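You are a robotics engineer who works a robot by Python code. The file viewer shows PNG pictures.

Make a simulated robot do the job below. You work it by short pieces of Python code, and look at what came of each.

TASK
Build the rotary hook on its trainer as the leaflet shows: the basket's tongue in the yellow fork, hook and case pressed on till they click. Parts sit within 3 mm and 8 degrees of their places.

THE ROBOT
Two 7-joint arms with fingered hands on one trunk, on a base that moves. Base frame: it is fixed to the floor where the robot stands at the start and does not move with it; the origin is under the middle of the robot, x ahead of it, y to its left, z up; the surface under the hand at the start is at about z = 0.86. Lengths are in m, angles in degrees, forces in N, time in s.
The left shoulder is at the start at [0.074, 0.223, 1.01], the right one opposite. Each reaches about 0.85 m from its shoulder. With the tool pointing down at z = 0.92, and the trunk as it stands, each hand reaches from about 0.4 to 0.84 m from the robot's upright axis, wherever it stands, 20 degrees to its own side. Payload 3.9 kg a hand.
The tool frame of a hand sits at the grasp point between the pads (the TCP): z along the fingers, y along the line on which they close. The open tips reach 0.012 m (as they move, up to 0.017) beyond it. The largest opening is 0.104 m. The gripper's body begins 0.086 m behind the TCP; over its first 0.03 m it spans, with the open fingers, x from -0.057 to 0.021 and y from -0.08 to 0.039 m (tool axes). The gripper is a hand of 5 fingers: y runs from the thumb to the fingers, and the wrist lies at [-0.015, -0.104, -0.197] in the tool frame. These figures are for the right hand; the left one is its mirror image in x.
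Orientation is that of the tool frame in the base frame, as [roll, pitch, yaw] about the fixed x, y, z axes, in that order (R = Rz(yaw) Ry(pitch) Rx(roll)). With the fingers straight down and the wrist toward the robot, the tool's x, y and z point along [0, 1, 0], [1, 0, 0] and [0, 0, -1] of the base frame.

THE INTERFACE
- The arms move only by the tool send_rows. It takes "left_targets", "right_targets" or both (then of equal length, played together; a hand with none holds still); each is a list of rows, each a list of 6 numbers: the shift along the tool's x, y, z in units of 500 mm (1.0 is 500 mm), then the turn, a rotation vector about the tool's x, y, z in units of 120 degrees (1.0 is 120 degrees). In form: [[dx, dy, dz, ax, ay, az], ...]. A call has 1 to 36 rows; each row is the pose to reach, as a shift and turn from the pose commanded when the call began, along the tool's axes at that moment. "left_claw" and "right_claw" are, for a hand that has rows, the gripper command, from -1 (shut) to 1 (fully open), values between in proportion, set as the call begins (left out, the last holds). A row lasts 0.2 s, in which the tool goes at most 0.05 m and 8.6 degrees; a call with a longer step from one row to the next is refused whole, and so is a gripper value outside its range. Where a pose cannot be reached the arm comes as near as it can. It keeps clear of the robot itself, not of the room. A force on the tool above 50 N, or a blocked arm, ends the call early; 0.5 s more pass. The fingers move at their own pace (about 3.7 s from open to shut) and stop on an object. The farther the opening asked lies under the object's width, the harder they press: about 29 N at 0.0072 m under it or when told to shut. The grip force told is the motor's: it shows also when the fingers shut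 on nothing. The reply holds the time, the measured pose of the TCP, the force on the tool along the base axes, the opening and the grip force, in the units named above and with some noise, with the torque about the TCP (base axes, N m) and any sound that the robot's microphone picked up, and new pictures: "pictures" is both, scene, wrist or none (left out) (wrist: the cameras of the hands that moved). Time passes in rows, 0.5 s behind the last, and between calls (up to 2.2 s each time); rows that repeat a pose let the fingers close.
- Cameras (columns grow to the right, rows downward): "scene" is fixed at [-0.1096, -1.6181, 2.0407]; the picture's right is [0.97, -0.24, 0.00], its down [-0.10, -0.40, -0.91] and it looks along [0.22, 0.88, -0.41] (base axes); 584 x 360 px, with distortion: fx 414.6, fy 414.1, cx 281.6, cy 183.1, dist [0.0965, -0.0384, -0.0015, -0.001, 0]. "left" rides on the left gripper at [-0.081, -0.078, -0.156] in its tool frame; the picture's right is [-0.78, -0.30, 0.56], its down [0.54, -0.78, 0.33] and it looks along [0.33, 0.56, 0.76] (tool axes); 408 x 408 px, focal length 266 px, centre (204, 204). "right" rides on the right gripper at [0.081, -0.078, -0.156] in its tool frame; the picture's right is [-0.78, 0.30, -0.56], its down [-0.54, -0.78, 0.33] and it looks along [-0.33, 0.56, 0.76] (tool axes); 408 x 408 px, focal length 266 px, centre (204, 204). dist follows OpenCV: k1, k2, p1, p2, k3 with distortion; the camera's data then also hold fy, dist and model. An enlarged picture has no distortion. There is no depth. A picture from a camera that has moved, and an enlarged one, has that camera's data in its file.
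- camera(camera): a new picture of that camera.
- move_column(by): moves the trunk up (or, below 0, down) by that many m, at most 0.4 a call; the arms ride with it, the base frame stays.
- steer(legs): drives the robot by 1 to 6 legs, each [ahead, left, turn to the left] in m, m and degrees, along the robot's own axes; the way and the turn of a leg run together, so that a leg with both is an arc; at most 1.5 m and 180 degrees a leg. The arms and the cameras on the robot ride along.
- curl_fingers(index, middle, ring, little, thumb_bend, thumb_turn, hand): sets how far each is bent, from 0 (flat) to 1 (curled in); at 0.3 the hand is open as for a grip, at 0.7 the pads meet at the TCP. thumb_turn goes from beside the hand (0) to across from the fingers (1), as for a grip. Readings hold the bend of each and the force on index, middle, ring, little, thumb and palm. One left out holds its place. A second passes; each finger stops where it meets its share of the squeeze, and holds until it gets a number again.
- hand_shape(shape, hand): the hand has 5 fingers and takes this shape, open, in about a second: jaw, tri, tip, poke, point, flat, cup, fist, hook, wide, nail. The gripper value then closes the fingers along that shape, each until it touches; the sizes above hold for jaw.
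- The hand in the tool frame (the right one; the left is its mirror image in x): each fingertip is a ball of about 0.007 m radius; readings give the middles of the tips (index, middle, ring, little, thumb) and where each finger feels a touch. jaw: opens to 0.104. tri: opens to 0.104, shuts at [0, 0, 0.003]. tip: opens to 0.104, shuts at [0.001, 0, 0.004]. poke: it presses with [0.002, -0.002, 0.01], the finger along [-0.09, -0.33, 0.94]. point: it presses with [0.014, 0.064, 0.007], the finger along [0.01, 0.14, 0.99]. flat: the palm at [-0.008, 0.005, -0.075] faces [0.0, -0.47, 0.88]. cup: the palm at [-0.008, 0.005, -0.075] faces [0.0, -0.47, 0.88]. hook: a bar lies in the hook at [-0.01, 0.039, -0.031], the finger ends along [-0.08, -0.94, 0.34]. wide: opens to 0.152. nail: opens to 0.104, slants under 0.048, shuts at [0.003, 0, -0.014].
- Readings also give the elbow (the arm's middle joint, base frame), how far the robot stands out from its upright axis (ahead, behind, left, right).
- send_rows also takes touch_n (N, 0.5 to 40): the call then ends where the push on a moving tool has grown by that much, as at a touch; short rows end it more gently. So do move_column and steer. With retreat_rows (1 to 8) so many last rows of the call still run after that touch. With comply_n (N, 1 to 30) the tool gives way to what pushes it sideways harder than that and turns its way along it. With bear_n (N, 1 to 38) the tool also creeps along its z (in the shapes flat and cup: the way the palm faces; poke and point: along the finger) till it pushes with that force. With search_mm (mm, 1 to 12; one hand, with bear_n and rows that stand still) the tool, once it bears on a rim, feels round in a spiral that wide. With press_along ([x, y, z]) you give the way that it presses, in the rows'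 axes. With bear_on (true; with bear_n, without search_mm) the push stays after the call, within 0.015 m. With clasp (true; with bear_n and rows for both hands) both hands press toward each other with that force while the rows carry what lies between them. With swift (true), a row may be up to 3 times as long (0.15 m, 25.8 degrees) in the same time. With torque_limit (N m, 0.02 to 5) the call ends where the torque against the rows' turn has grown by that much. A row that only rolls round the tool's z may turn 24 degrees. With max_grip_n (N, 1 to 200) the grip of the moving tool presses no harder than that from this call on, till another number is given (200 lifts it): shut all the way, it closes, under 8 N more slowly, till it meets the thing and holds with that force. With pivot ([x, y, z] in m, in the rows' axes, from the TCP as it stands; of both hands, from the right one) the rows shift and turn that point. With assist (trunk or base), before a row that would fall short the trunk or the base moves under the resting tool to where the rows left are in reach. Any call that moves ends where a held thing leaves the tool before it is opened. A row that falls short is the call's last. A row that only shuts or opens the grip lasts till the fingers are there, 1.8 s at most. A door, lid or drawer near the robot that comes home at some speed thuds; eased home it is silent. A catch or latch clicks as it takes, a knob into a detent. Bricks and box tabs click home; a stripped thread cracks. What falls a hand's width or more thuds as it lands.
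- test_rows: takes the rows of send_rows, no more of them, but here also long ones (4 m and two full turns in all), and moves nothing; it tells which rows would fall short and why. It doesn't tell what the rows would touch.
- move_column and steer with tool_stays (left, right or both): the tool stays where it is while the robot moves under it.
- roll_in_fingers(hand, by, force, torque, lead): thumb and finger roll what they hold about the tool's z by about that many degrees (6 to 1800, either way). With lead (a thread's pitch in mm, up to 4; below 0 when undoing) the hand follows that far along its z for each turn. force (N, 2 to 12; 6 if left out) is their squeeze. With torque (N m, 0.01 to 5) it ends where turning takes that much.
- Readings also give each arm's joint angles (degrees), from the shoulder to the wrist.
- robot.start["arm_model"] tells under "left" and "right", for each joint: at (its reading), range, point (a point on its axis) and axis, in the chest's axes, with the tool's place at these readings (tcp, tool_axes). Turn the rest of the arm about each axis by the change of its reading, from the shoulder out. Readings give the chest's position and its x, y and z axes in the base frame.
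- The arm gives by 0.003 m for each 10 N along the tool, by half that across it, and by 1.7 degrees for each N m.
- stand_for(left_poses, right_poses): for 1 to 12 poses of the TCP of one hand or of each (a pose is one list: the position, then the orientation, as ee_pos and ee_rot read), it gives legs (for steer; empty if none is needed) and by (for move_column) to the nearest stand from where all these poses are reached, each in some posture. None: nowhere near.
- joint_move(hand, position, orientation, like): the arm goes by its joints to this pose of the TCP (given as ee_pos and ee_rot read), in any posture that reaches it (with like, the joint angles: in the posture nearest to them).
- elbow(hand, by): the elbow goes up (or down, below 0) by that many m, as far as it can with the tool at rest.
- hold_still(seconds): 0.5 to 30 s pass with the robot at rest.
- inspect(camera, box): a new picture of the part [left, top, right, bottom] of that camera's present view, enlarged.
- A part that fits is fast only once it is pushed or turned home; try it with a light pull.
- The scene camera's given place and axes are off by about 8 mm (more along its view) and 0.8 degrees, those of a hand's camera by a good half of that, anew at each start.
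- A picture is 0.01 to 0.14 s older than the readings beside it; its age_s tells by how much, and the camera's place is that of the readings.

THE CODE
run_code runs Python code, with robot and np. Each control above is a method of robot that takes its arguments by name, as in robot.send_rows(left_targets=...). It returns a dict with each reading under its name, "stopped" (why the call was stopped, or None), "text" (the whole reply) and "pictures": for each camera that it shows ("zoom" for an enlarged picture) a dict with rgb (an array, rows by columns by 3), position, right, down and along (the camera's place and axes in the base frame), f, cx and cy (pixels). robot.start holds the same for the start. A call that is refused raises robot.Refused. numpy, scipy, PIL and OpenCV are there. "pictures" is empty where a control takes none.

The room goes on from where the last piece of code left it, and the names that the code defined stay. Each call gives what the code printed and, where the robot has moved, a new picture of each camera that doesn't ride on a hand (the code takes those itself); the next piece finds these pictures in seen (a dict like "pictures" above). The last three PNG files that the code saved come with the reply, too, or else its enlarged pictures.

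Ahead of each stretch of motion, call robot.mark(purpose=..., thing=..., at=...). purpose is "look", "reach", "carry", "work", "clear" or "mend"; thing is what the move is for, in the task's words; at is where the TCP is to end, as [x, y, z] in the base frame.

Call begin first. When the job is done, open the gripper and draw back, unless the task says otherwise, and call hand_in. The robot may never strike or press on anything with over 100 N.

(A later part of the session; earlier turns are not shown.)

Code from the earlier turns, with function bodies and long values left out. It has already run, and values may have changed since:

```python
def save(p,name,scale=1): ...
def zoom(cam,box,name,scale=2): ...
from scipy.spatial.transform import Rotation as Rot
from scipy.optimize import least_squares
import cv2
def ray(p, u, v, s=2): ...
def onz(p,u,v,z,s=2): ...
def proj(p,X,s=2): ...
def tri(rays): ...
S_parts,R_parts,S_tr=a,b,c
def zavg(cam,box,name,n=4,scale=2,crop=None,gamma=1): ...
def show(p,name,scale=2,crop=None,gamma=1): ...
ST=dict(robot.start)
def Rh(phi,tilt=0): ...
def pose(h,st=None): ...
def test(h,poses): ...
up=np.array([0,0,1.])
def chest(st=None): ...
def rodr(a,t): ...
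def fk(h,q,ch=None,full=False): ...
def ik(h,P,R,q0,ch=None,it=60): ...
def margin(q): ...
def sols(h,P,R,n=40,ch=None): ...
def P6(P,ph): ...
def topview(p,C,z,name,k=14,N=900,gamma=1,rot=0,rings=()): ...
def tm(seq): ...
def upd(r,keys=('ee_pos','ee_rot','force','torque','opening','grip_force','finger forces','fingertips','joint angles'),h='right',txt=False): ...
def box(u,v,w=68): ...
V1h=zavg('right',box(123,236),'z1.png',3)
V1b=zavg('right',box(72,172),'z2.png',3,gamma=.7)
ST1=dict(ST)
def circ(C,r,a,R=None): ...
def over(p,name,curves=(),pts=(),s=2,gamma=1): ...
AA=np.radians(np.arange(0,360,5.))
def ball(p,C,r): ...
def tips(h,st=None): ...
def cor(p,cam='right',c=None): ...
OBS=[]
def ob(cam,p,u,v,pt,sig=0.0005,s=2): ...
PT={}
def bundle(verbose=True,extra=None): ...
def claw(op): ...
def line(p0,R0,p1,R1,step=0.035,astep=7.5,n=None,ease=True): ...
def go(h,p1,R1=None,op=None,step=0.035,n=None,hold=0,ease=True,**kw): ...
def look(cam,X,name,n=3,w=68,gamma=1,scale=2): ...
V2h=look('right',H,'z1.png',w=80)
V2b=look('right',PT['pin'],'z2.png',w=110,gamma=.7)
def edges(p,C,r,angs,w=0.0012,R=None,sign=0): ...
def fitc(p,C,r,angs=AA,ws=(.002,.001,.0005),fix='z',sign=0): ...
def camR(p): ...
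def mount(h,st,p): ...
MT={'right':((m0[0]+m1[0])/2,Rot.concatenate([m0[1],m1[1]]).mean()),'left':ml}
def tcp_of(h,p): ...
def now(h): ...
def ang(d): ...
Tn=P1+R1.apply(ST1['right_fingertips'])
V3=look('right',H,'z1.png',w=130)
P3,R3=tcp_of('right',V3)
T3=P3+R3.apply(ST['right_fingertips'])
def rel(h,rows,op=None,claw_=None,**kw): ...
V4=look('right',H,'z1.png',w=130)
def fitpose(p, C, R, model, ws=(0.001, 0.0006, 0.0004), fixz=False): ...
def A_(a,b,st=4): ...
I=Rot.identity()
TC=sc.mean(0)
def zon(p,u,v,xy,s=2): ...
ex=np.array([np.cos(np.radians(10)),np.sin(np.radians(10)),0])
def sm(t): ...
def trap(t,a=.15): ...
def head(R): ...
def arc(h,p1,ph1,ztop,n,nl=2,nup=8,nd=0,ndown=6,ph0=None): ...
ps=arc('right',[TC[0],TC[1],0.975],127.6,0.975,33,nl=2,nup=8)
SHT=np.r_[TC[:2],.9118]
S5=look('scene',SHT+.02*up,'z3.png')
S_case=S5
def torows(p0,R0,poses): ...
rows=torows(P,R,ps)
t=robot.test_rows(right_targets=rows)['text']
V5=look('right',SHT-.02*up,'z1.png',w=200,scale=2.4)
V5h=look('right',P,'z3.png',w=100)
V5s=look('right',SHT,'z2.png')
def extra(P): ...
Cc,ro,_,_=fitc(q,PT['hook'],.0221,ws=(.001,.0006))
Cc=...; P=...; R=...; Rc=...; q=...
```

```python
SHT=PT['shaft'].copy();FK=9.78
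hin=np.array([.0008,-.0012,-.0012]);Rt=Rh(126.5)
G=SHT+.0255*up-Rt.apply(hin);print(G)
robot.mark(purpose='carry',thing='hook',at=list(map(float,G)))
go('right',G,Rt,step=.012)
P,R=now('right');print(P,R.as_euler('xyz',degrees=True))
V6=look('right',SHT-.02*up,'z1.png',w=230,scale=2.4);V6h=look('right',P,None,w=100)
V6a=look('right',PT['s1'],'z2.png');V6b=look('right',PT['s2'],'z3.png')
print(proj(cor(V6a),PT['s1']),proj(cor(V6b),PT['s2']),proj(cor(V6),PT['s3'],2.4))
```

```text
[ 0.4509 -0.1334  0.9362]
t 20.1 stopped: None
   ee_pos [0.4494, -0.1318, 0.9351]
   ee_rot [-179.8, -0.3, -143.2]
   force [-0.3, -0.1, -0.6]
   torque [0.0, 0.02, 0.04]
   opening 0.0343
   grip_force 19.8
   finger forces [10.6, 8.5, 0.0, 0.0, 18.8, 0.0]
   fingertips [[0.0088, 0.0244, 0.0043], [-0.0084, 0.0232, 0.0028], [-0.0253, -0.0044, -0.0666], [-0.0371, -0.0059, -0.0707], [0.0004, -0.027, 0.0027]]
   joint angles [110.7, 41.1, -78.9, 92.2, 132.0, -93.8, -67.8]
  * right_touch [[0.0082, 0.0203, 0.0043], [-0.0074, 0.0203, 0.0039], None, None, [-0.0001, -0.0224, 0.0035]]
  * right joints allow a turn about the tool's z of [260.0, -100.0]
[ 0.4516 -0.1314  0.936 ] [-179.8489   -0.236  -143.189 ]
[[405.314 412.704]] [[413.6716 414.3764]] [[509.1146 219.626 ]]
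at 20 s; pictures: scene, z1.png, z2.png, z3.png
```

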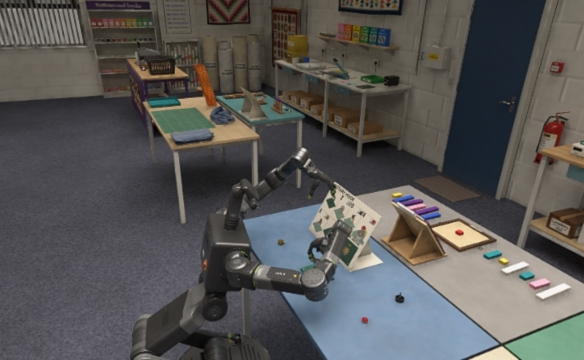

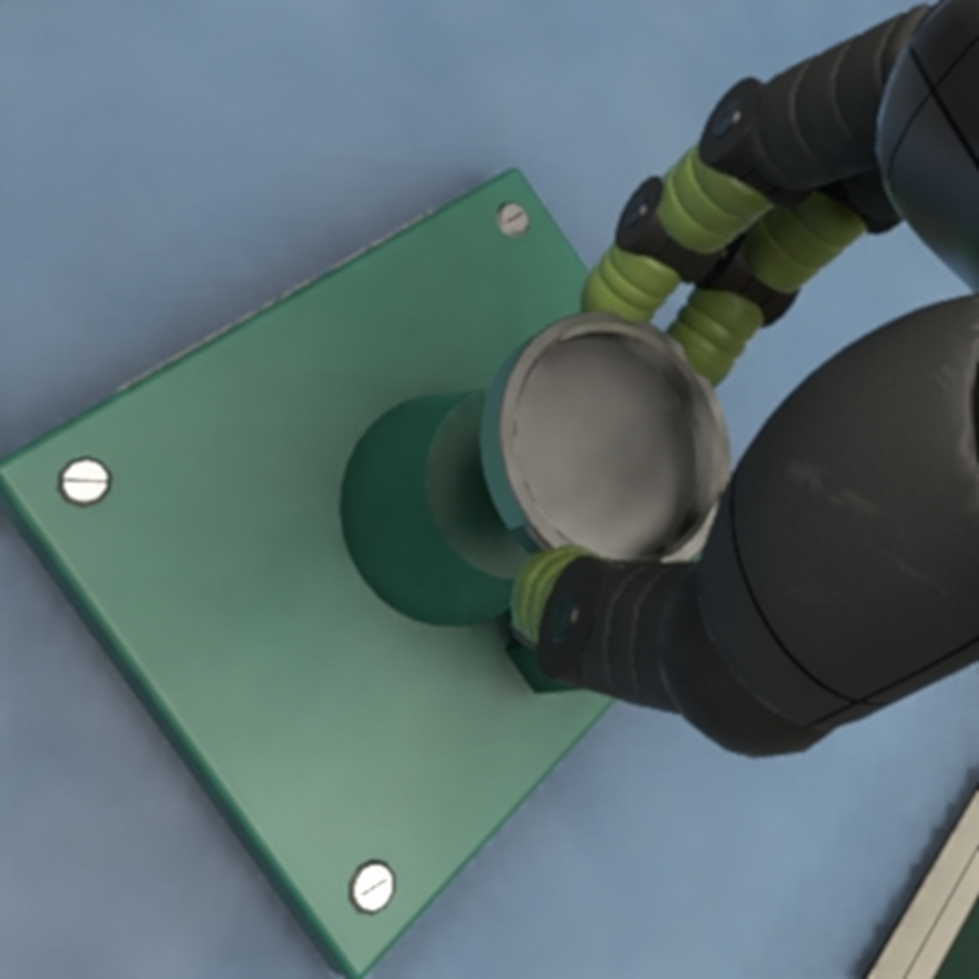

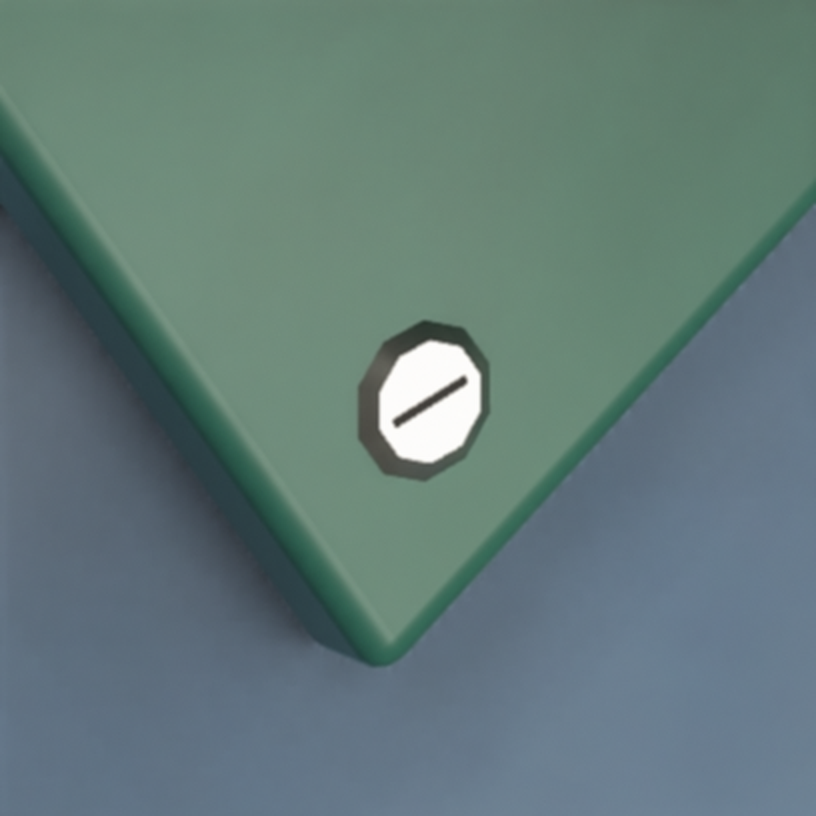

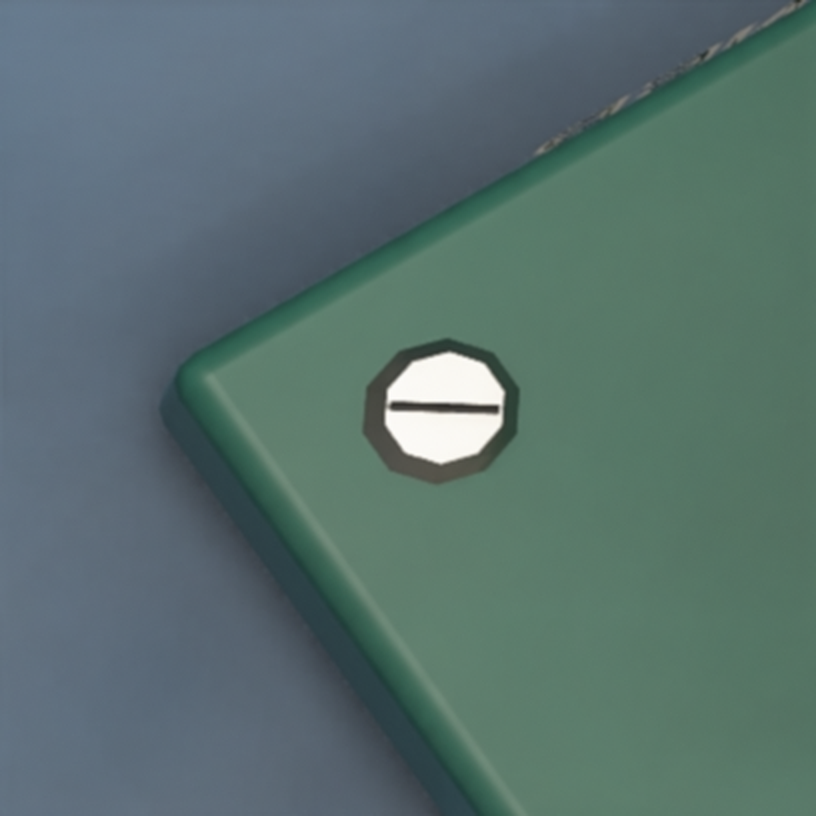

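```python
def comp(c,m,t): # commanded c, reference m, target t
    return c[0]+c[1].apply(m[1].inv().apply(t[0]-m[0])),c[1]*m[1].inv()*t[1]
c1=(np.array([.60,-.39,1.03]),Rh(-50))
c2=comp(c1,pose('right',ST1),(np.array([.6424,-.4016,.915]),Rh(-76)))
c3=comp(c2,tcp_of('right',V2h),(np.array([.6426,-.4016,.8838]),Rh(-76)))
c4=(c3[0]+c3[1].apply([-.0016,0,.0017]),c3[1])
c5=comp(c4,tcp_of('right',V4),(np.array([TC[0],TC[1],.975]),Rh(127.6)))
c6=comp(c5,tcp_of('right',V5),(G,Rt))
reads=[(.601,-.3894,1.0287),(.6395,-.4017,.9183),(.6433,-.4019,.8853),(.6405,-.4036,.8825),(.4488,-.1385,.9729),(.4494,-.1318,.9351)]
for c,p,rd in zip((c1,c2,c3,c4,c5,c6),(V1h,V2h,V3,V4,V5,V6),reads):
    t=tcp_of('right',p);print(c[0],c[1].as_euler('xyz',degrees=True).round(2),'cam',((t[0]-c[0])*1e3).round(1),np.degrees((t[1]*c[1].inv()).as_rotvec()).round(2),'read',((rd-c[0])*1e3).round(1))
def at(p,c,h='right'):
    q=dict(p);q['position']=c[0]+c[1].apply(MT[h][0]);q['right'],q['down'],q['along']=(c[1]*MT[h][1]).as_matrix().T;return q
OLD=list(OBS);OBS[:]=[]
cmap=[(V1h,c1),(V2h,c2),(V3,c3),(V5,c5)]
Tc1=c1[0]+c1[1].apply(ST1['right_fingertips']);Tc3=c3[0]+c3[1].apply(R3.inv().apply(T3-P3))
for cam,p,u,v,s,pt,sig in OLD:
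    if cam=='right':
        for pp,c in cmap:
            if np.linalg.norm(pp['position']-p['position'])<1e-4: p=at(p,c);break
        else: sig=.0015
    if not isinstance(pt,str):
        al=np.r_[Tn,T3];pt=np.r_[Tc1,Tc3][np.argmin(np.linalg.norm(al-pt,axis=1))]
    OBS.append((cam,p,u,v,s,pt,sig))
ob('right',at(V6a,c6),430,402,'s1');ob('right',at(V6b,c6),444,407,'s2');ob('right',at(V6,c6),513,218,'s3',.0005,2.4)
bundle(extra=extra)
print(np.linalg.norm(PT['s1']-PT['s2']),np.linalg.norm(PT['s3']-PT['s2']),ang(PT['s1']-PT['s2']),ang(PT['s3']-PT['s2'])-90)
```

```text
[ 0.6  -0.39  1.03] [180.   0.  40.] cam [1.5 0.5 0.9] [-0.03 -0.09  0.18] read [ 1.   0.6 -1.3]
[ 0.6413 -0.4021  0.9162] [-179.91    0.04   13.9 ] cam [0.8 0.1 1.4] [-0.05  0.06 -0.07] read [-1.8  0.4  2.1]
[ 0.6419 -0.4017  0.8824] [-179.97   -0.06   14.07] cam [ 1.4 -1.   2.7] [ 0.07  0.05 -0.18] read [ 1.4 -0.2  2.9]
[ 0.6403 -0.4021  0.8807] [-179.97   -0.06   14.07] cam [ 1.4 -0.4  2. ] [ 0.01  0.1  -0.03] read [ 0.2 -1.5  1.8]
[ 0.4491 -0.1374  0.9726] [-179.93    0.07 -142.37] cam [ 0.4 -1.6  1.3] [ 0.16 -0.18 -0.22] read [-0.3 -1.1  0.3]
[ 0.4503 -0.1319  0.9349] [-179.98   -0.24 -143.28] cam [1.2 0.5 1.1] [-0.1  -0.08  0.09] read [-0.9  0.1  0.2]
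right [2.8 5.8 2.3] [-0.43 -0.24  0.14] sd [0.5 0.5 0.8] [0.12 0.11 0.14]
left [-0. -0. -0.] [-0.  0. -0.] sd [4. 4. 4.] [0.4 0.4 0.4]
scene [  0.5  -0.5 -12.3] [0.1  0.89 0.3 ] sd [5.8 6.4 3.7] [0.19 0.17 0.19]
bob [ 0.535  -0.4633  0.8695] [1.1 1.3 1.6]
hook [ 0.6407 -0.4011  0.8809] [0.4 0.5 0.8]
pin [ 0.7317 -0.3844  0.8796] [0.6 0.6 1.1]
s1 [ 0.503  -0.1796  0.8713] [0.6 0.7 1.5]
s2 [ 0.4157 -0.1946  0.8713] [0.4 0.6 1.5]
s3 [ 0.3974 -0.088   0.8713] [0.5 1.  1.5]
shaft [ 0.4502 -0.1338  0.9106] [0.4 0.8 1.6]
tongue [ 0.7524 -0.3536  0.8735] [0.8 0.7 1.3]
res [0.7 0.9 1.5 0.6 0.8 0.7 0.2 0.5 0.4 0.2 0.4 0.2 0.5 0.5 0.4 0.4 1.2 0.7
 0.4 0.1 1.2 0.7 1.4 0.9 1.7 1.6 0.6 0.6 0.5 0.6 0.8 0.4 0.4 0.8 0.7]
0.08857627349962466 0.10807391175619926 9.748166159886852 9.725233931924251
at 20 s; pictures: none, as the robot has not moved
```

```python
CMD={'right':c6,'left':(np.array([.5042,-.001,1.1955]),Rh(0))}
ro=fitc(cor(at(V2h,c2)),PT['hook'],.0221,ws=(.001,.0006))[1];print('ro',ro, fitc(cor(at(V3,c3)),PT['hook'],.0221,A_(-170,80),ws=(.001,.0006))[1])
q=cor(at(V6h,c6));a0=34
C0=fitc(q,c6[0]+c6[1].apply(hin),ro,A_(a0,a0+250),ws=(.001,.0006),fix='both')[0]
Cc,Rc,e,n=fitpose(q,C0,I,[(ro,0,A_(a0,a0+250,3),0)]);print(Cc,np.degrees(Rc.as_rotvec()),e,n,c6[1].inv().apply(Cc-c6[0]))
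z=PT['s1'][2]
s_=[onz(cor(at(V6a,c6)),430,402,z),onz(cor(at(V6b,c6)),444,407,z),onz(cor(at(V6,c6)),513,218,z,2.4)]
print((s_[0]+s_[2])/2,np.array(s_)-[PT['s1'],PT['s2'],PT['s3']])
print('cone top v5',fitc(cor(at(V5s,c5)),PT['shaft']-.011*up,.018,A_(150,340),ws=(.002,.001,.0005)))
print('cone top v6',fitc(q,PT['shaft']-.011*up,.018,A_(190,320),ws=(.002,.001,.0005),fix='both'))
over(q,'z1.png',[circ(Cc,ro,AA,Rc),circ(PT['shaft']-.011*up,.018,AA)])
```

```text
ro 0.02225691948741156 0.022010795790591522
[ 0.4505 -0.1324  0.9349] [0.1939 0.0324 0.    ] 0.021569710884468407 73 [ 0.0002 -0.0005  0.    ]
[ 0.4499 -0.1338  0.8713] [[-0.0002 -0.0001  0.    ]
 [-0.0003  0.0002 -0.    ]
 [-0.0003  0.0001 -0.    ]]
cone top v5 (array([ 0.4504, -0.1341,  0.8996]), np.float64(0.017974112408208447), np.float64(0.02415147478021344), 48)
cone top v6 (array([ 0.4499, -0.1341,  0.8996]), 0.018, np.float64(0.02524018055572244), 33)
at 20 s; pictures: z1.png
```

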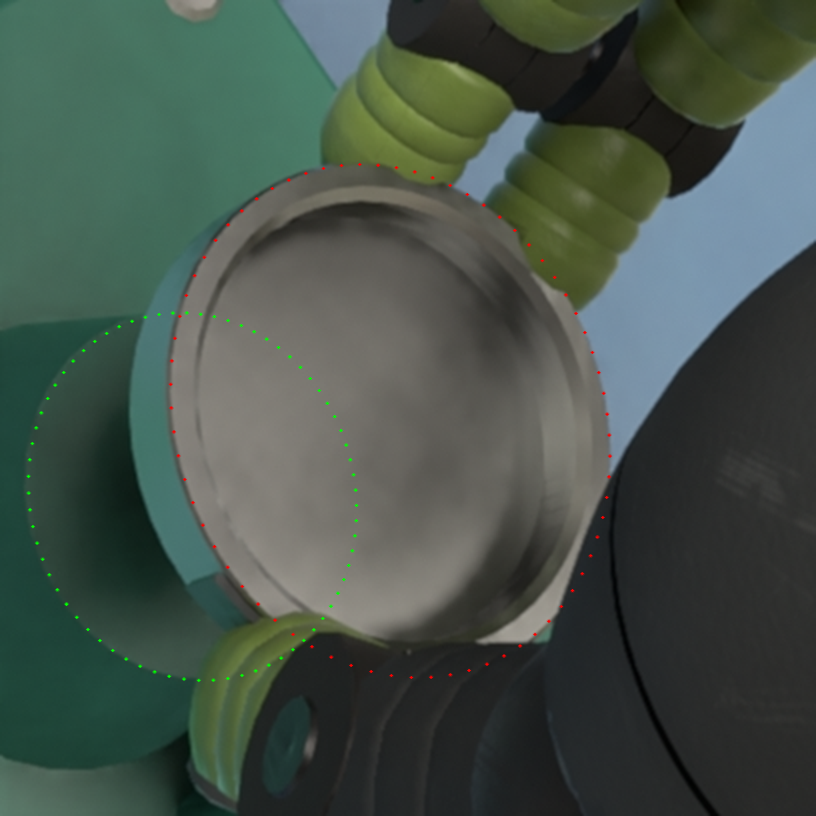

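```python
def send(paths,ops=None,**kw):
    a={}
    for h,ps in paths.items(): a[h+'_targets']=torows(*CMD[h],ps)
    for h,o in (ops or {}).items(): a[h+'_claw']=claw(o)
    r=robot.send_rows(**a,**kw)
    for h,ps in paths.items():
        CMD[h]=(np.array(ps[-1][0]),ps[-1][1]);upd(r,h=h)
    print(r['text'].split('\n')[0] if not r['text'].startswith('clock') else '', [l for l in r['text'].split('\n') if ':' not in l or l.split(':')[0] not in r])
    return r
def go(h,p1,R1=None,op=None,step=0.035,n=None,hold=0,ease=True,**kw):
    p0,R0=CMD[h];R1=R0 if R1 is None else R1
    ps=line(p0,R0,p1,R1,step,n=n,ease=ease);ps+=[ps[-1]]*hold
    return send({h:ps},None if op is None else {h:op},**kw)
p0,R0=CMD['right'];R1=Rh(head(R0));d=np.array([-.0005,-.001,0])
ps=[(p0+d-up*z,R1) for z in(.001,.003,.005,.007,.009,.011,.013,.015,.016)]
robot.mark(purpose='work',thing='hook',at=list(map(float,p0+d-.014*up)))
r=send({'right':ps},touch_n=4)
```

```text
t 21.5 stopped: stopped in row 5 (right hand): the force on the tool changed by as much as was asked; the commanded pose now lies on the row's line, as far along as the tool got
   ee_pos [0.4492, -0.1322, 0.9326]
   ee_rot [-179.9, -0.1, -143.3]
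   force [1.5, -0.9, 1.1]
   torque [-0.07, -0.01, -0.02]
   opening 0.0343
   grip_force 19.4
   finger forces [10.0, 7.7, 0.2, 0.0, 19.7, 0.0]
   fingertips [[0.0085, 0.0238, 0.0042], [-0.0088, 0.0233, 0.0031], [-0.0253, -0.0044, -0.0666], [-0.0371, -0.0059, -0.0707], [-0.0004, -0.0276, 0.0037]]
   joint angles [111.4, 41.5, -80.3, 92.8, 132.5, -92.8, -68.4]
  * right_touch [[0.0088, 0.0201, 0.004], [-0.0074, 0.019, 0.0034], None, None, [-0.0006, -0.0228, 0.0026]]
  * right joints allow a turn about the tool's z of [260.0, -110.0]
  * stopped in row 5 (right hand) the force on the tool changed by as much as was asked; the commanded pose now lies on the row's line, as far along as the tool got
 []
at 22 s; pictures: scene
```

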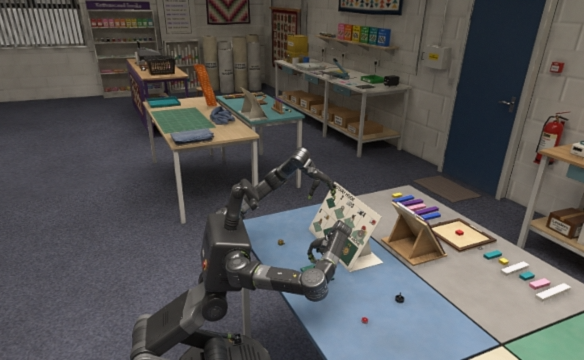

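```python
print(now('right')[0]);print(robot.test_rows(right_targets=[[0,0,0,0,0,0]])['text'])
def screwc(p,X):
    q=p;C,r,e,n=fitc(q,X,.0027,A_(0,360,10),ws=(.0012,.0008,.0004),sign=-1);return C,r,e
def trainer_fix(h,c,names=('s1','s2','s3')):
    # shift of the tool that makes the screws fall on their known places
    obs=[]
    for n in names:
        p=look(h,PT[n],None,n=1);q=cor(at(p,c,h),h)
        # find the grey/white screw head near its predicted place
        a=p['rgb'];m=((a.max(2)-a.min(2))<0.16*a.max(2))&(a.mean(2)>95)&(a[...,0]>=a[...,2]-3)
        m=cv2.morphologyEx(m.astype(np.uint8),cv2.MORPH_CLOSE,np.ones((9,9),np.uint8));m=cv2.morphologyEx(m,cv2.MORPH_OPEN,np.ones((7,7),np.uint8))
        k,lab,stt,cen=cv2.connectedComponentsWithStats(m);uv=proj(q,PT[n],1)[0]
        j=1+np.argmin(np.linalg.norm(cen[1:]-uv,axis=1));C,r,e=screwc(q,onz(q,*cen[j],PT[n][2],1))
        print('  ',n,((C-PT[n])*1e3).round(2),round(r*1e3,2),round(e,3));obs.append((q,proj(q,C,1)[0],PT[n],p))
    s=least_squares(lambda x:np.concatenate([proj(q,X-x,1)[0]-uv for q,uv,X,_ in obs]),np.zeros(3),x_scale=1e-3)
    print('   shift',(s.x*1e3).round(2),'res px',s.fun.round(1));return s.x,obs
c7=(p0+d-.004*up,R1)
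sh,_=trainer_fix('right',c7);c7=(c7[0]+sh,R1);print(c7[0])
V7h=look('right',c7[0],None,w=100);q=cor(at(V7h,c7))
C0=fitc(q,c7[0]+c7[1].apply(hin),ro,A_(a0,a0+250),ws=(.001,.0006),fix='both')[0]
Cc,Rc,e,n=fitpose(q,C0,I,[(ro,0,A_(a0,a0+250,3),0)]);print(Cc,np.degrees(Rc.as_rotvec()),e,n,c7[1].inv().apply(Cc-c7[0]),Cc+Rc.apply([0,0,-.022]))
over(q,'z1.png',[circ(Cc,ro,AA,Rc),circ(PT['shaft']-.011*up,.018,AA)])
```

```text
[ 0.4505 -0.1325  0.9331]
every row is in reach
right fingertips at the last pose, as now bent (base frame): [[0.428, -0.119, 0.927], [0.443, -0.109, 0.928], [0.472, -0.121, 0.997], [0.483, -0.116, 1.001], [0.467, -0.155, 0.928]]
   s1 [-0.25 -0.96  0.  ] 3.37 0.039
   s2 [ 0.25 -0.7   0.  ] 3.36 0.038
   s3 [ 0.44 -0.84  0.  ] 3.32 0.037
   shift [-0.15  0.55  0.84] res px [ 1.7  0.1 -0.3  0.  -1.8 -0.2]
[ 0.4497 -0.1323  0.9317]
[ 0.45   -0.1332  0.9322] [-0.8138  0.6637 -0.0045] 0.02140753216336999 73 [ 0.0003 -0.0009 -0.0005] [ 0.4498 -0.1335  0.9102]
at 22 s; pictures: scene, z1.png
```

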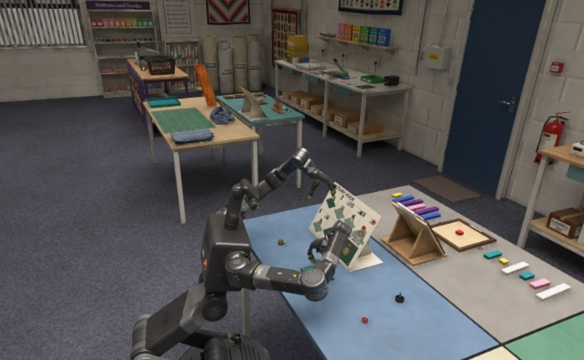

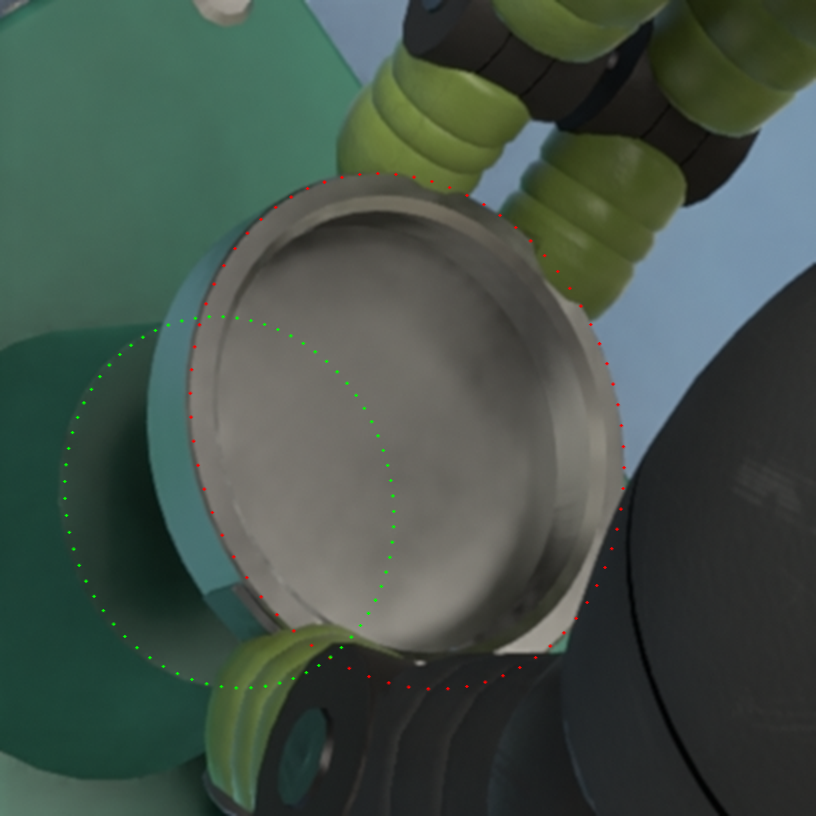

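```python
CMD['right']=c7
r=robot.send_rows(right_targets=[[0]*6]*4,bear_n=12,search_mm=3);upd(r)
```

```text
t 24.6 stopped: stopped in row 4 (right hand): it sank and bears again, or is held from two sides; the commanded pose is now the measured one
   ee_pos [0.4492, -0.1318, 0.9218]
   ee_rot [178.8, 0.0, -143.0]
   force [-0.1, -1.9, 3.3]
   torque [-0.03, 0.01, 0.0]
   opening 0.0347
   grip_force 20.1
   finger forces [11.0, 7.5, 0.0, 0.0, 19.8, 0.0]
   fingertips [[0.0085, 0.0238, 0.0042], [-0.0096, 0.0222, 0.0035], [-0.0253, -0.0044, -0.0666], [-0.0371, -0.0059, -0.0707], [-0.0001, -0.0275, 0.002]]
   joint angles [109.2, 42.0, -79.5, 92.9, 132.1, -92.3, -69.4]
  * left_mean force [0.12, -0.12, -0.12]
  * right_mean force [1.07, -2.12, 4.43]
  * right_touch [[0.008, 0.0199, 0.0035], [-0.0071, 0.0187, 0.0032], None, None, [-0.0002, -0.0231, 0.0028]]
  * right joints allow a turn about the tool's z of [260.0, -110.0]
  * the right tool went since the first touch [0.001, -0.0002, -0.0102]
  * heard snap
  * stopped in row 4 (right hand) it sank and bears again, or is held from two sides; the commanded pose is now the measured one
at 25 s; pictures: scene
```

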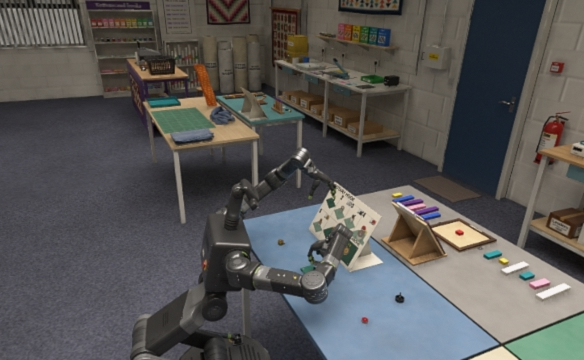

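```python
import re,ast
def cmd(h):
    # the pose now commanded, from where test_rows says the fingertips would be
    def tp(row):
        t=robot.test_rows(**{h+'_targets':[row]})['text'];return np.array(ast.literal_eval(t[t.rindex('[['):]))
    t0=tp([0]*6);ax=[(tp([3.*(i==j) for j in range(6)])-t0).mean(0)/1.5 for i in range(2)]
    R=Rot.align_vectors(ax,np.eye(3)[:2])[0]
    P=(t0+sum(tp([0,0,0]+[1.5*(i==j) for j in range(3)]) for i in range(3))).mean(0)/4
    CMD[h]=(P,R);print('cmd',h,P,R.as_euler('xyz',degrees=True).round(2));return CMD[h]
cmd('right');cmd('left')
p0,R0=CMD['right']
robot.mark(purpose='work',thing='hook',at=list(map(float,p0+.002*up)))
r=send({'right':[(p0+z*up,R0) for z in(.001,.002,.002,.002)]})
```

```text
cmd right [ 0.4498 -0.1332  0.9204] [ 179.04    0.21 -143.18]
cmd left [0.503  0.     1.1965] [-179.89   -0.03   90.06]
t 25.5 stopped: None
   ee_pos [0.4492, -0.1318, 0.922]
   ee_rot [178.9, 0.0, -143.2]
   force [-1.6, -2.1, 0.5]
   torque [-0.05, 0.02, -0.01]
   opening 0.0347
   grip_force 19.6
   finger forces [11.0, 7.2, 0.0, 0.0, 19.6, 0.0]
   fingertips [[0.0085, 0.0238, 0.0042], [-0.0096, 0.0222, 0.0035], [-0.0253, -0.0044, -0.0666], [-0.0371, -0.0059, -0.0707], [-0.0001, -0.0275, 0.002]]
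   joint angles [109.2, 42.0, -79.5, 92.9, 132.1, -92.3, -69.3]
  * left_mean force [-0.33, 0.16, 0.0]
  * right_mean force [-0.48, -2.03, 0.93]
  * right_touch [[0.0086, 0.0206, 0.0044], [-0.0069, 0.0196, 0.004], None, None, [0.0005, -0.023, 0.003]]
  * right joints allow a turn about the tool's z of [260.0, -110.0]
 []
at 26 s; pictures: scene
```

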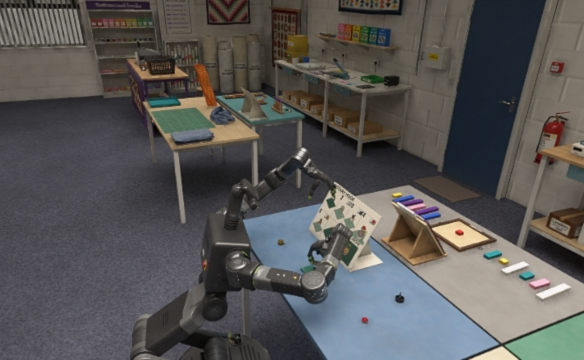

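```python
p0,R0=CMD['right']
r=send({'right':[(p0+z*up,R0) for z in(.0014,.0014,.0014)]})
```

```text
t 26.3 stopped: None
   ee_pos [0.4508, -0.1331, 0.9236]
   ee_rot [178.9, 0.0, -143.2]
   force [-1.1, -1.1, -3.4]
   torque [-0.03, 0.01, 0.02]
   opening 0.0344
   grip_force 19.6
   finger forces [10.8, 7.1, 0.1, 0.0, 18.4, 0.0]
   fingertips [[0.0085, 0.0238, 0.0042], [-0.0096, 0.0222, 0.0035], [-0.0253, -0.0044, -0.0666], [-0.0371, -0.0059, -0.0707], [-0.0001, -0.0275, 0.002]]
   joint angles [109.3, 41.9, -79.4, 92.8, 132.1, -92.4, -69.2]
  * left_mean force [-0.12, -0.01, 0.56]
  * right_mean force [-0.85, -1.38, -3.54]
  * right_touch [[0.0081, 0.0205, 0.0039], [-0.0071, 0.0189, 0.0038], None, None, [0.0001, -0.0231, 0.0036]]
  * right joints allow a turn about the tool's z of [260.0, -110.0]
 []
at 26 s; pictures: scene
```

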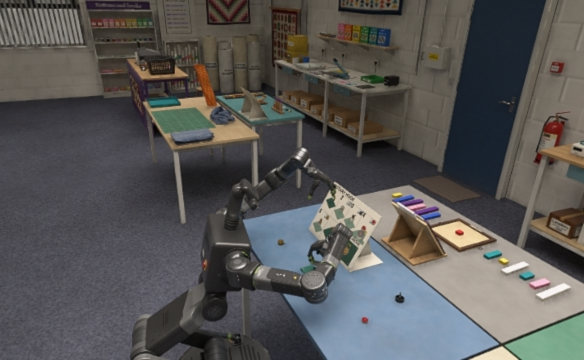

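```python
qb=cor(at(V2b,c2));qa=cor(at(V1b,c1));pin=PT['pin']
zr=PT['tongue'][2]
for q in(qa,qb):
    print(onz(q,*( (525,375) if q is qa else (404,417)),pin[2]),fitc(q,np.r_[pin[:2],zr],.0186,A_(-110,40),ws=(.001,.0005)),fitc(q,np.r_[pin[:2],zr],.0165,A_(-110,220),ws=(.0006,.0004),sign=1))
Cb,rb,_,_=fitc(qb,np.r_[pin[:2],zr],.0165,A_(-110,220),ws=(.0006,.0004),sign=1)
over(qb,'z1.png',[circ(Cb,.0187,AA),circ(Cb-.014*up,.0187,AA),circ(Cb-.012*up,.0155,AA),circ(Cb-.012*up,.0028,AA[::4])],gamma=.7,s=2.4)
topview(qa,Cb+.012*np.array([np.cos(.98),np.sin(.98),0]),zr,'z2.png',rot=56,gamma=.7)
q=cor(S_case,'scene');CSE=onz(q,147,119,.8595+.018);print(CSE,ang(onz(q,197,150,.8595+.011)-CSE))
show(S_case,'z3.png',10,[45,40,115,100],.7)
```

```text
[ 0.7317 -0.3848  0.8796] (array([ 0.7312, -0.3843,  0.8735]), np.float64(0.018913905025562568), np.float64(0.01337392109917665), 38) (array([ 0.7314, -0.3845,  0.8735]), np.float64(0.01672774114326209), np.float64(0.014351303915721703), 83)
[ 0.732  -0.3843  0.8796] (array([ 0.7318, -0.3838,  0.8735]), np.float64(0.018779330549546787), np.float64(0.012397931408074728), 38) (array([ 0.7318, -0.384 ,  0.8735]), np.float64(0.01668862105799793), np.float64(0.01799402377294229), 83)
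[0.3518 0.1627 0.8775] -46.96095084367211
at 26 s; pictures: z1.png, z2.png, z3.png
```

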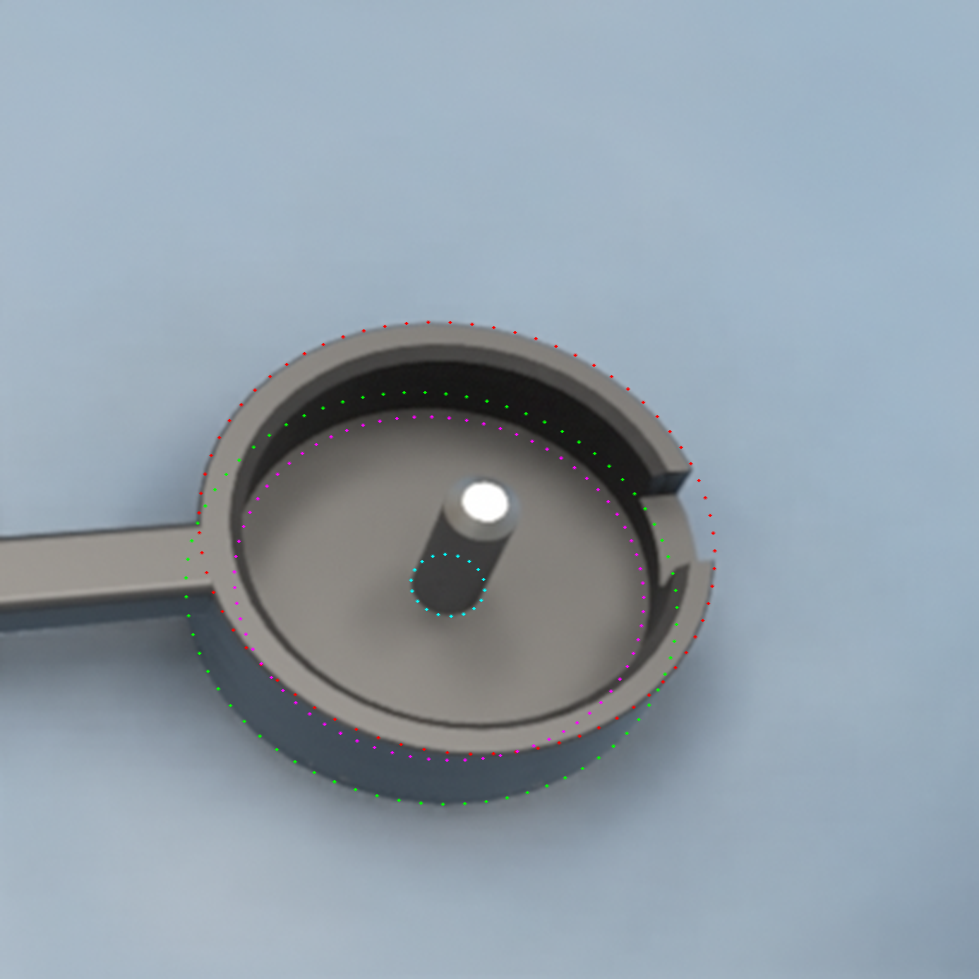

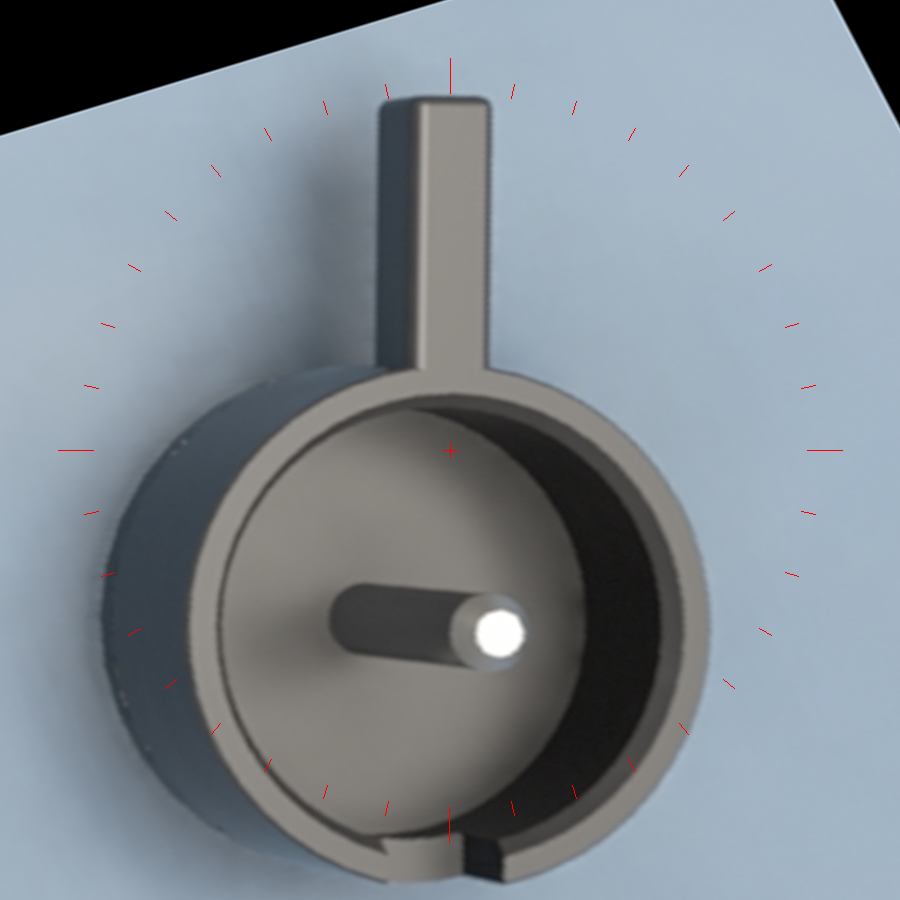

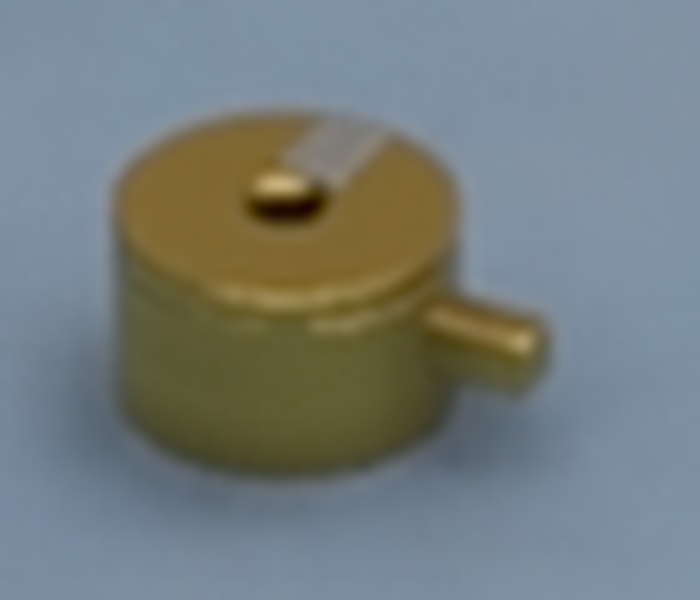

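```python
p0,R0=CMD['right'];R1=Rh(head(R0)-8)
ps=[(p0,R0)]*3+line(p0,R0,np.r_[p0[:2]+[.004,-.006],.966],R1,n=4)
robot.mark(purpose='clear',thing='hook',at=list(map(float,ps[-1][0])))
r=send({'right':ps},{'right':.054})
c8=CMD['right']
V8=look('right',PT['shaft']+.01*up+.01*ex,'z1.png',w=110,scale=2.4)
sh,obs8=trainer_fix('right',c8)
q=cor(at(V8,(c8[0]+sh,c8[1])))
for z in(.920,.9215,.923): print(fitc(q,np.r_[PT['shaft'][:2],z],.0221,A_(40,270),ws=(.0015,.0006)))
```

```text
t 29.1 stopped: None
   ee_pos [0.4532, -0.1378, 0.9667]
   ee_rot [-179.9, -0.1, -151.0]
   force [0.9, -0.6, -0.2]
   torque [0.01, 0.01, 0.0]
   opening 0.0536
   grip_force 0.1
   finger forces [0.1, 0.1, 0.1, 0.0, 0.1, 0.0]
   fingertips [[0.0078, 0.0338, 0.0043], [-0.0083, 0.0337, 0.0031], [-0.0248, -0.0071, -0.0557], [-0.0369, -0.0088, -0.0619], [-0.0001, -0.0351, 0.0035]]
   joint angles [113.7, 42.8, -77.3, 91.8, 132.7, -92.9, -60.5]
  * right joints allow a turn about the tool's z of [200.0, -100.0]
 []
   s1 [ 0.23 -1.53  0.  ] 3.4 0.041
   s2 [ 0.41 -1.43  0.  ] 3.4 0.036
   s3 [ 0.42 -1.28  0.  ] 3.33 0.039
   shift [-0.36  1.41  0.09] res px [ 0.9  0.1 -0.2 -0.3 -0.9  0.2]
(array([ 0.4498, -0.1338,  0.92  ]), np.float64(0.021386274449889997), np.float64(0.08190992694997665), 47)
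(array([ 0.45  , -0.1336,  0.9215]), np.float64(0.02231082551132816), np.float64(0.028490505358431256), 58)
(array([ 0.4499, -0.1344,  0.923 ]), np.float64(0.022141909127093583), np.float64(0.02784792967119344), 58)
at 29 s; pictures: scene, z1.png
```

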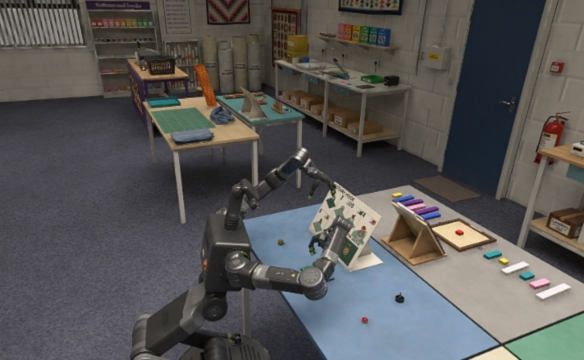

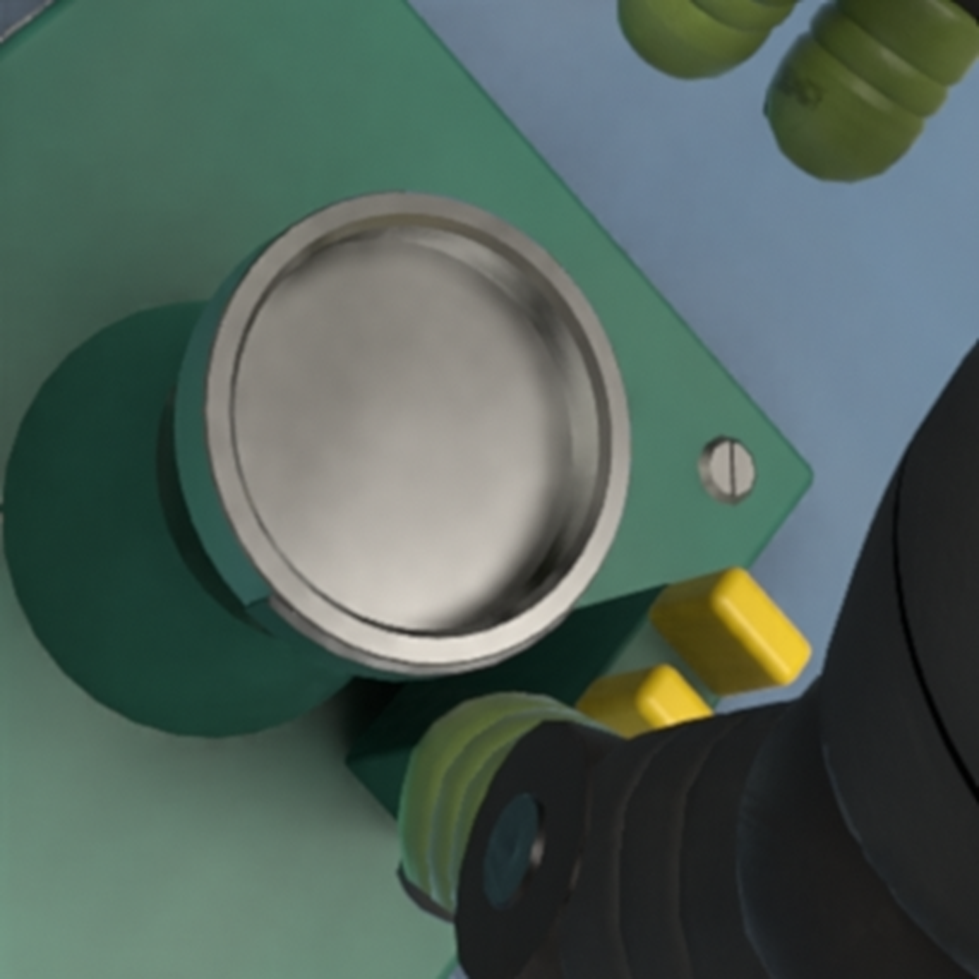

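```python
HT=np.r_[PT['shaft'][:2],.922];print('strip',ang(onz(q,272,594,.921,2.4)-HT)-9.75)
BKC=np.array([.7317,-.3841,.8735])
pr=arc('right',np.r_[BKC[:2],.905],-24,0.975,24,nl=0,nup=5,nd=1,ndown=10)
pl=line(*CMD['left'],[.365,.235,.99],Rh(44),n=24)
t=robot.test_rows(right_targets=torows(*CMD['right'],pr),left_targets=torows(*CMD['left'],pl))['text'];print(t)
CSE=np.array([.3518,.1627,.8775])
print(robot.test_rows(left_targets=torows(*CMD['left'],[pl[-1],(CSE+.03*up,Rh(44)),(CSE,Rh(44)),(CSE+.06*up,Rh(44)),(np.array([.41,.08,.97]),Rh(-10))]))['text'])
if t.startswith('every'):
    robot.mark(purpose='reach',thing='basket',at=list(map(float,BKC)))
    r=send({'right':pr,'left':pl},{'right':.048})
```

```text
strip -89.93750379831023
every row is in reach
left fingertips at the last pose, as now bent (base frame): [[0.411, 0.271, 0.987], [0.4, 0.284, 0.986], [0.389, 0.297, 0.99], [0.376, 0.305, 1.009], [0.323, 0.194, 0.988]]
right fingertips at the last pose, as now bent (base frame): [[0.766, -0.391, 0.901], [0.759, -0.406, 0.901], [0.715, -0.404, 0.961], [0.709, -0.414, 0.967], [0.7, -0.37, 0.902]]
every row is in reach
left fingertips at the last pose, as now bent (base frame): [[0.466, 0.064, 0.967], [0.47, 0.08, 0.966], [0.474, 0.097, 0.97], [0.474, 0.112, 0.989], [0.352, 0.09, 0.968]]
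t 34.8 stopped: None
   ee_pos [0.7309, -0.3819, 0.9056]
   ee_rot [-179.7, 0.2, 66.0]
   force [-0.6, -0.3, -0.5]
   torque [0.01, 0.02, 0.0]
   opening 0.0481
   grip_force 0.0
   finger forces [0.0, 0.0, 0.0, 0.1, 0.0, 0.1]
   fingertips [[0.0085, 0.0314, 0.0042], [-0.0088, 0.0311, 0.0033], [-0.0248, -0.0071, -0.0557], [-0.0369, -0.0088, -0.0619], [-0.0002, -0.0318, 0.0027]]
   joint angles [119.0, 39.1, -103.8, 55.7, 77.5, -66.1, 43.9]
  * left joints allow a turn about the tool's z of [270.0, -80.0]
  * right joints allow a turn about the tool's z of [50.0, -50.0]
t 34.8 stopped: None
   ee_pos [0.3648, 0.2339, 0.9909]
   ee_rot [-180.0, 0.1, 133.9]
   force [0.8, -0.6, 0.2]
   torque [0.0, -0.05, 0.03]
   opening 0.1036
   grip_force 0.1
   finger forces [0.1, 0.0, 0.0, 0.0, 0.0, 0.0]
   fingertips [[-0.0066, 0.0573, 0.0033], [0.0108, 0.058, 0.0043], [0.0282, 0.0609, -0.001], [0.0426, 0.0567, -0.019], [-0.0004, -0.0582, 0.0018]]
   joint angles [150.3, 52.4, -96.6, 135.9, 100.5, -112.1, 119.5]
  * left joints allow a turn about the tool's z of [270.0, -80.0]
  * right joints allow a turn about the tool's z of [50.0, -50.0]
 []
at 35 s; pictures: scene
```

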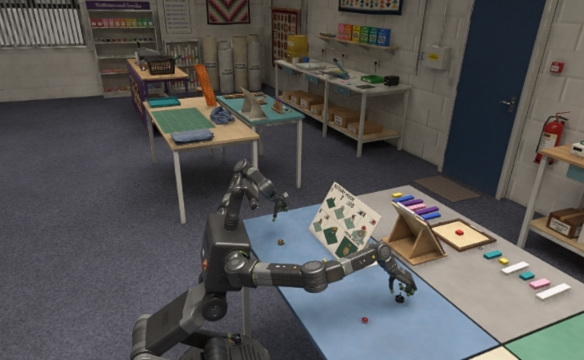

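```python
c9=CMD['right'];cl1=CMD['left'];STl1=dict(ST)
V9=look('right',BKC+[.005,.008,0],None,w=100);q=cor(at(V9,c9))
print(now('right')[0])
res=fitc(q,BKC,.0167,A_(-110,220),ws=(.002,.001,.0004),sign=1);print(res)
print(fitc(q,res[0],.0187,A_(-110,40),ws=(.0006,.0004)))
over(q,'z1.png',[circ(res[0],res[1],AA)],[PT['pin']],gamma=.7)
S9=look('scene',HT,'z2.png')
p=robot.camera(camera='left')['pictures']['left'];save(p,'z3.png',2)
```

```text
[ 0.7317 -0.3814  0.9034]
(array([ 0.7318, -0.385 ,  0.8735]), np.float64(0.01753157909613438), np.float64(0.11326648321296692), 49)
(array([ 0.7324, -0.3854,  0.8735]), np.float64(0.01865836563831186), np.float64(0.11145481080105518), 23)
at 35 s; pictures: z1.png, z2.png, z3.png
```

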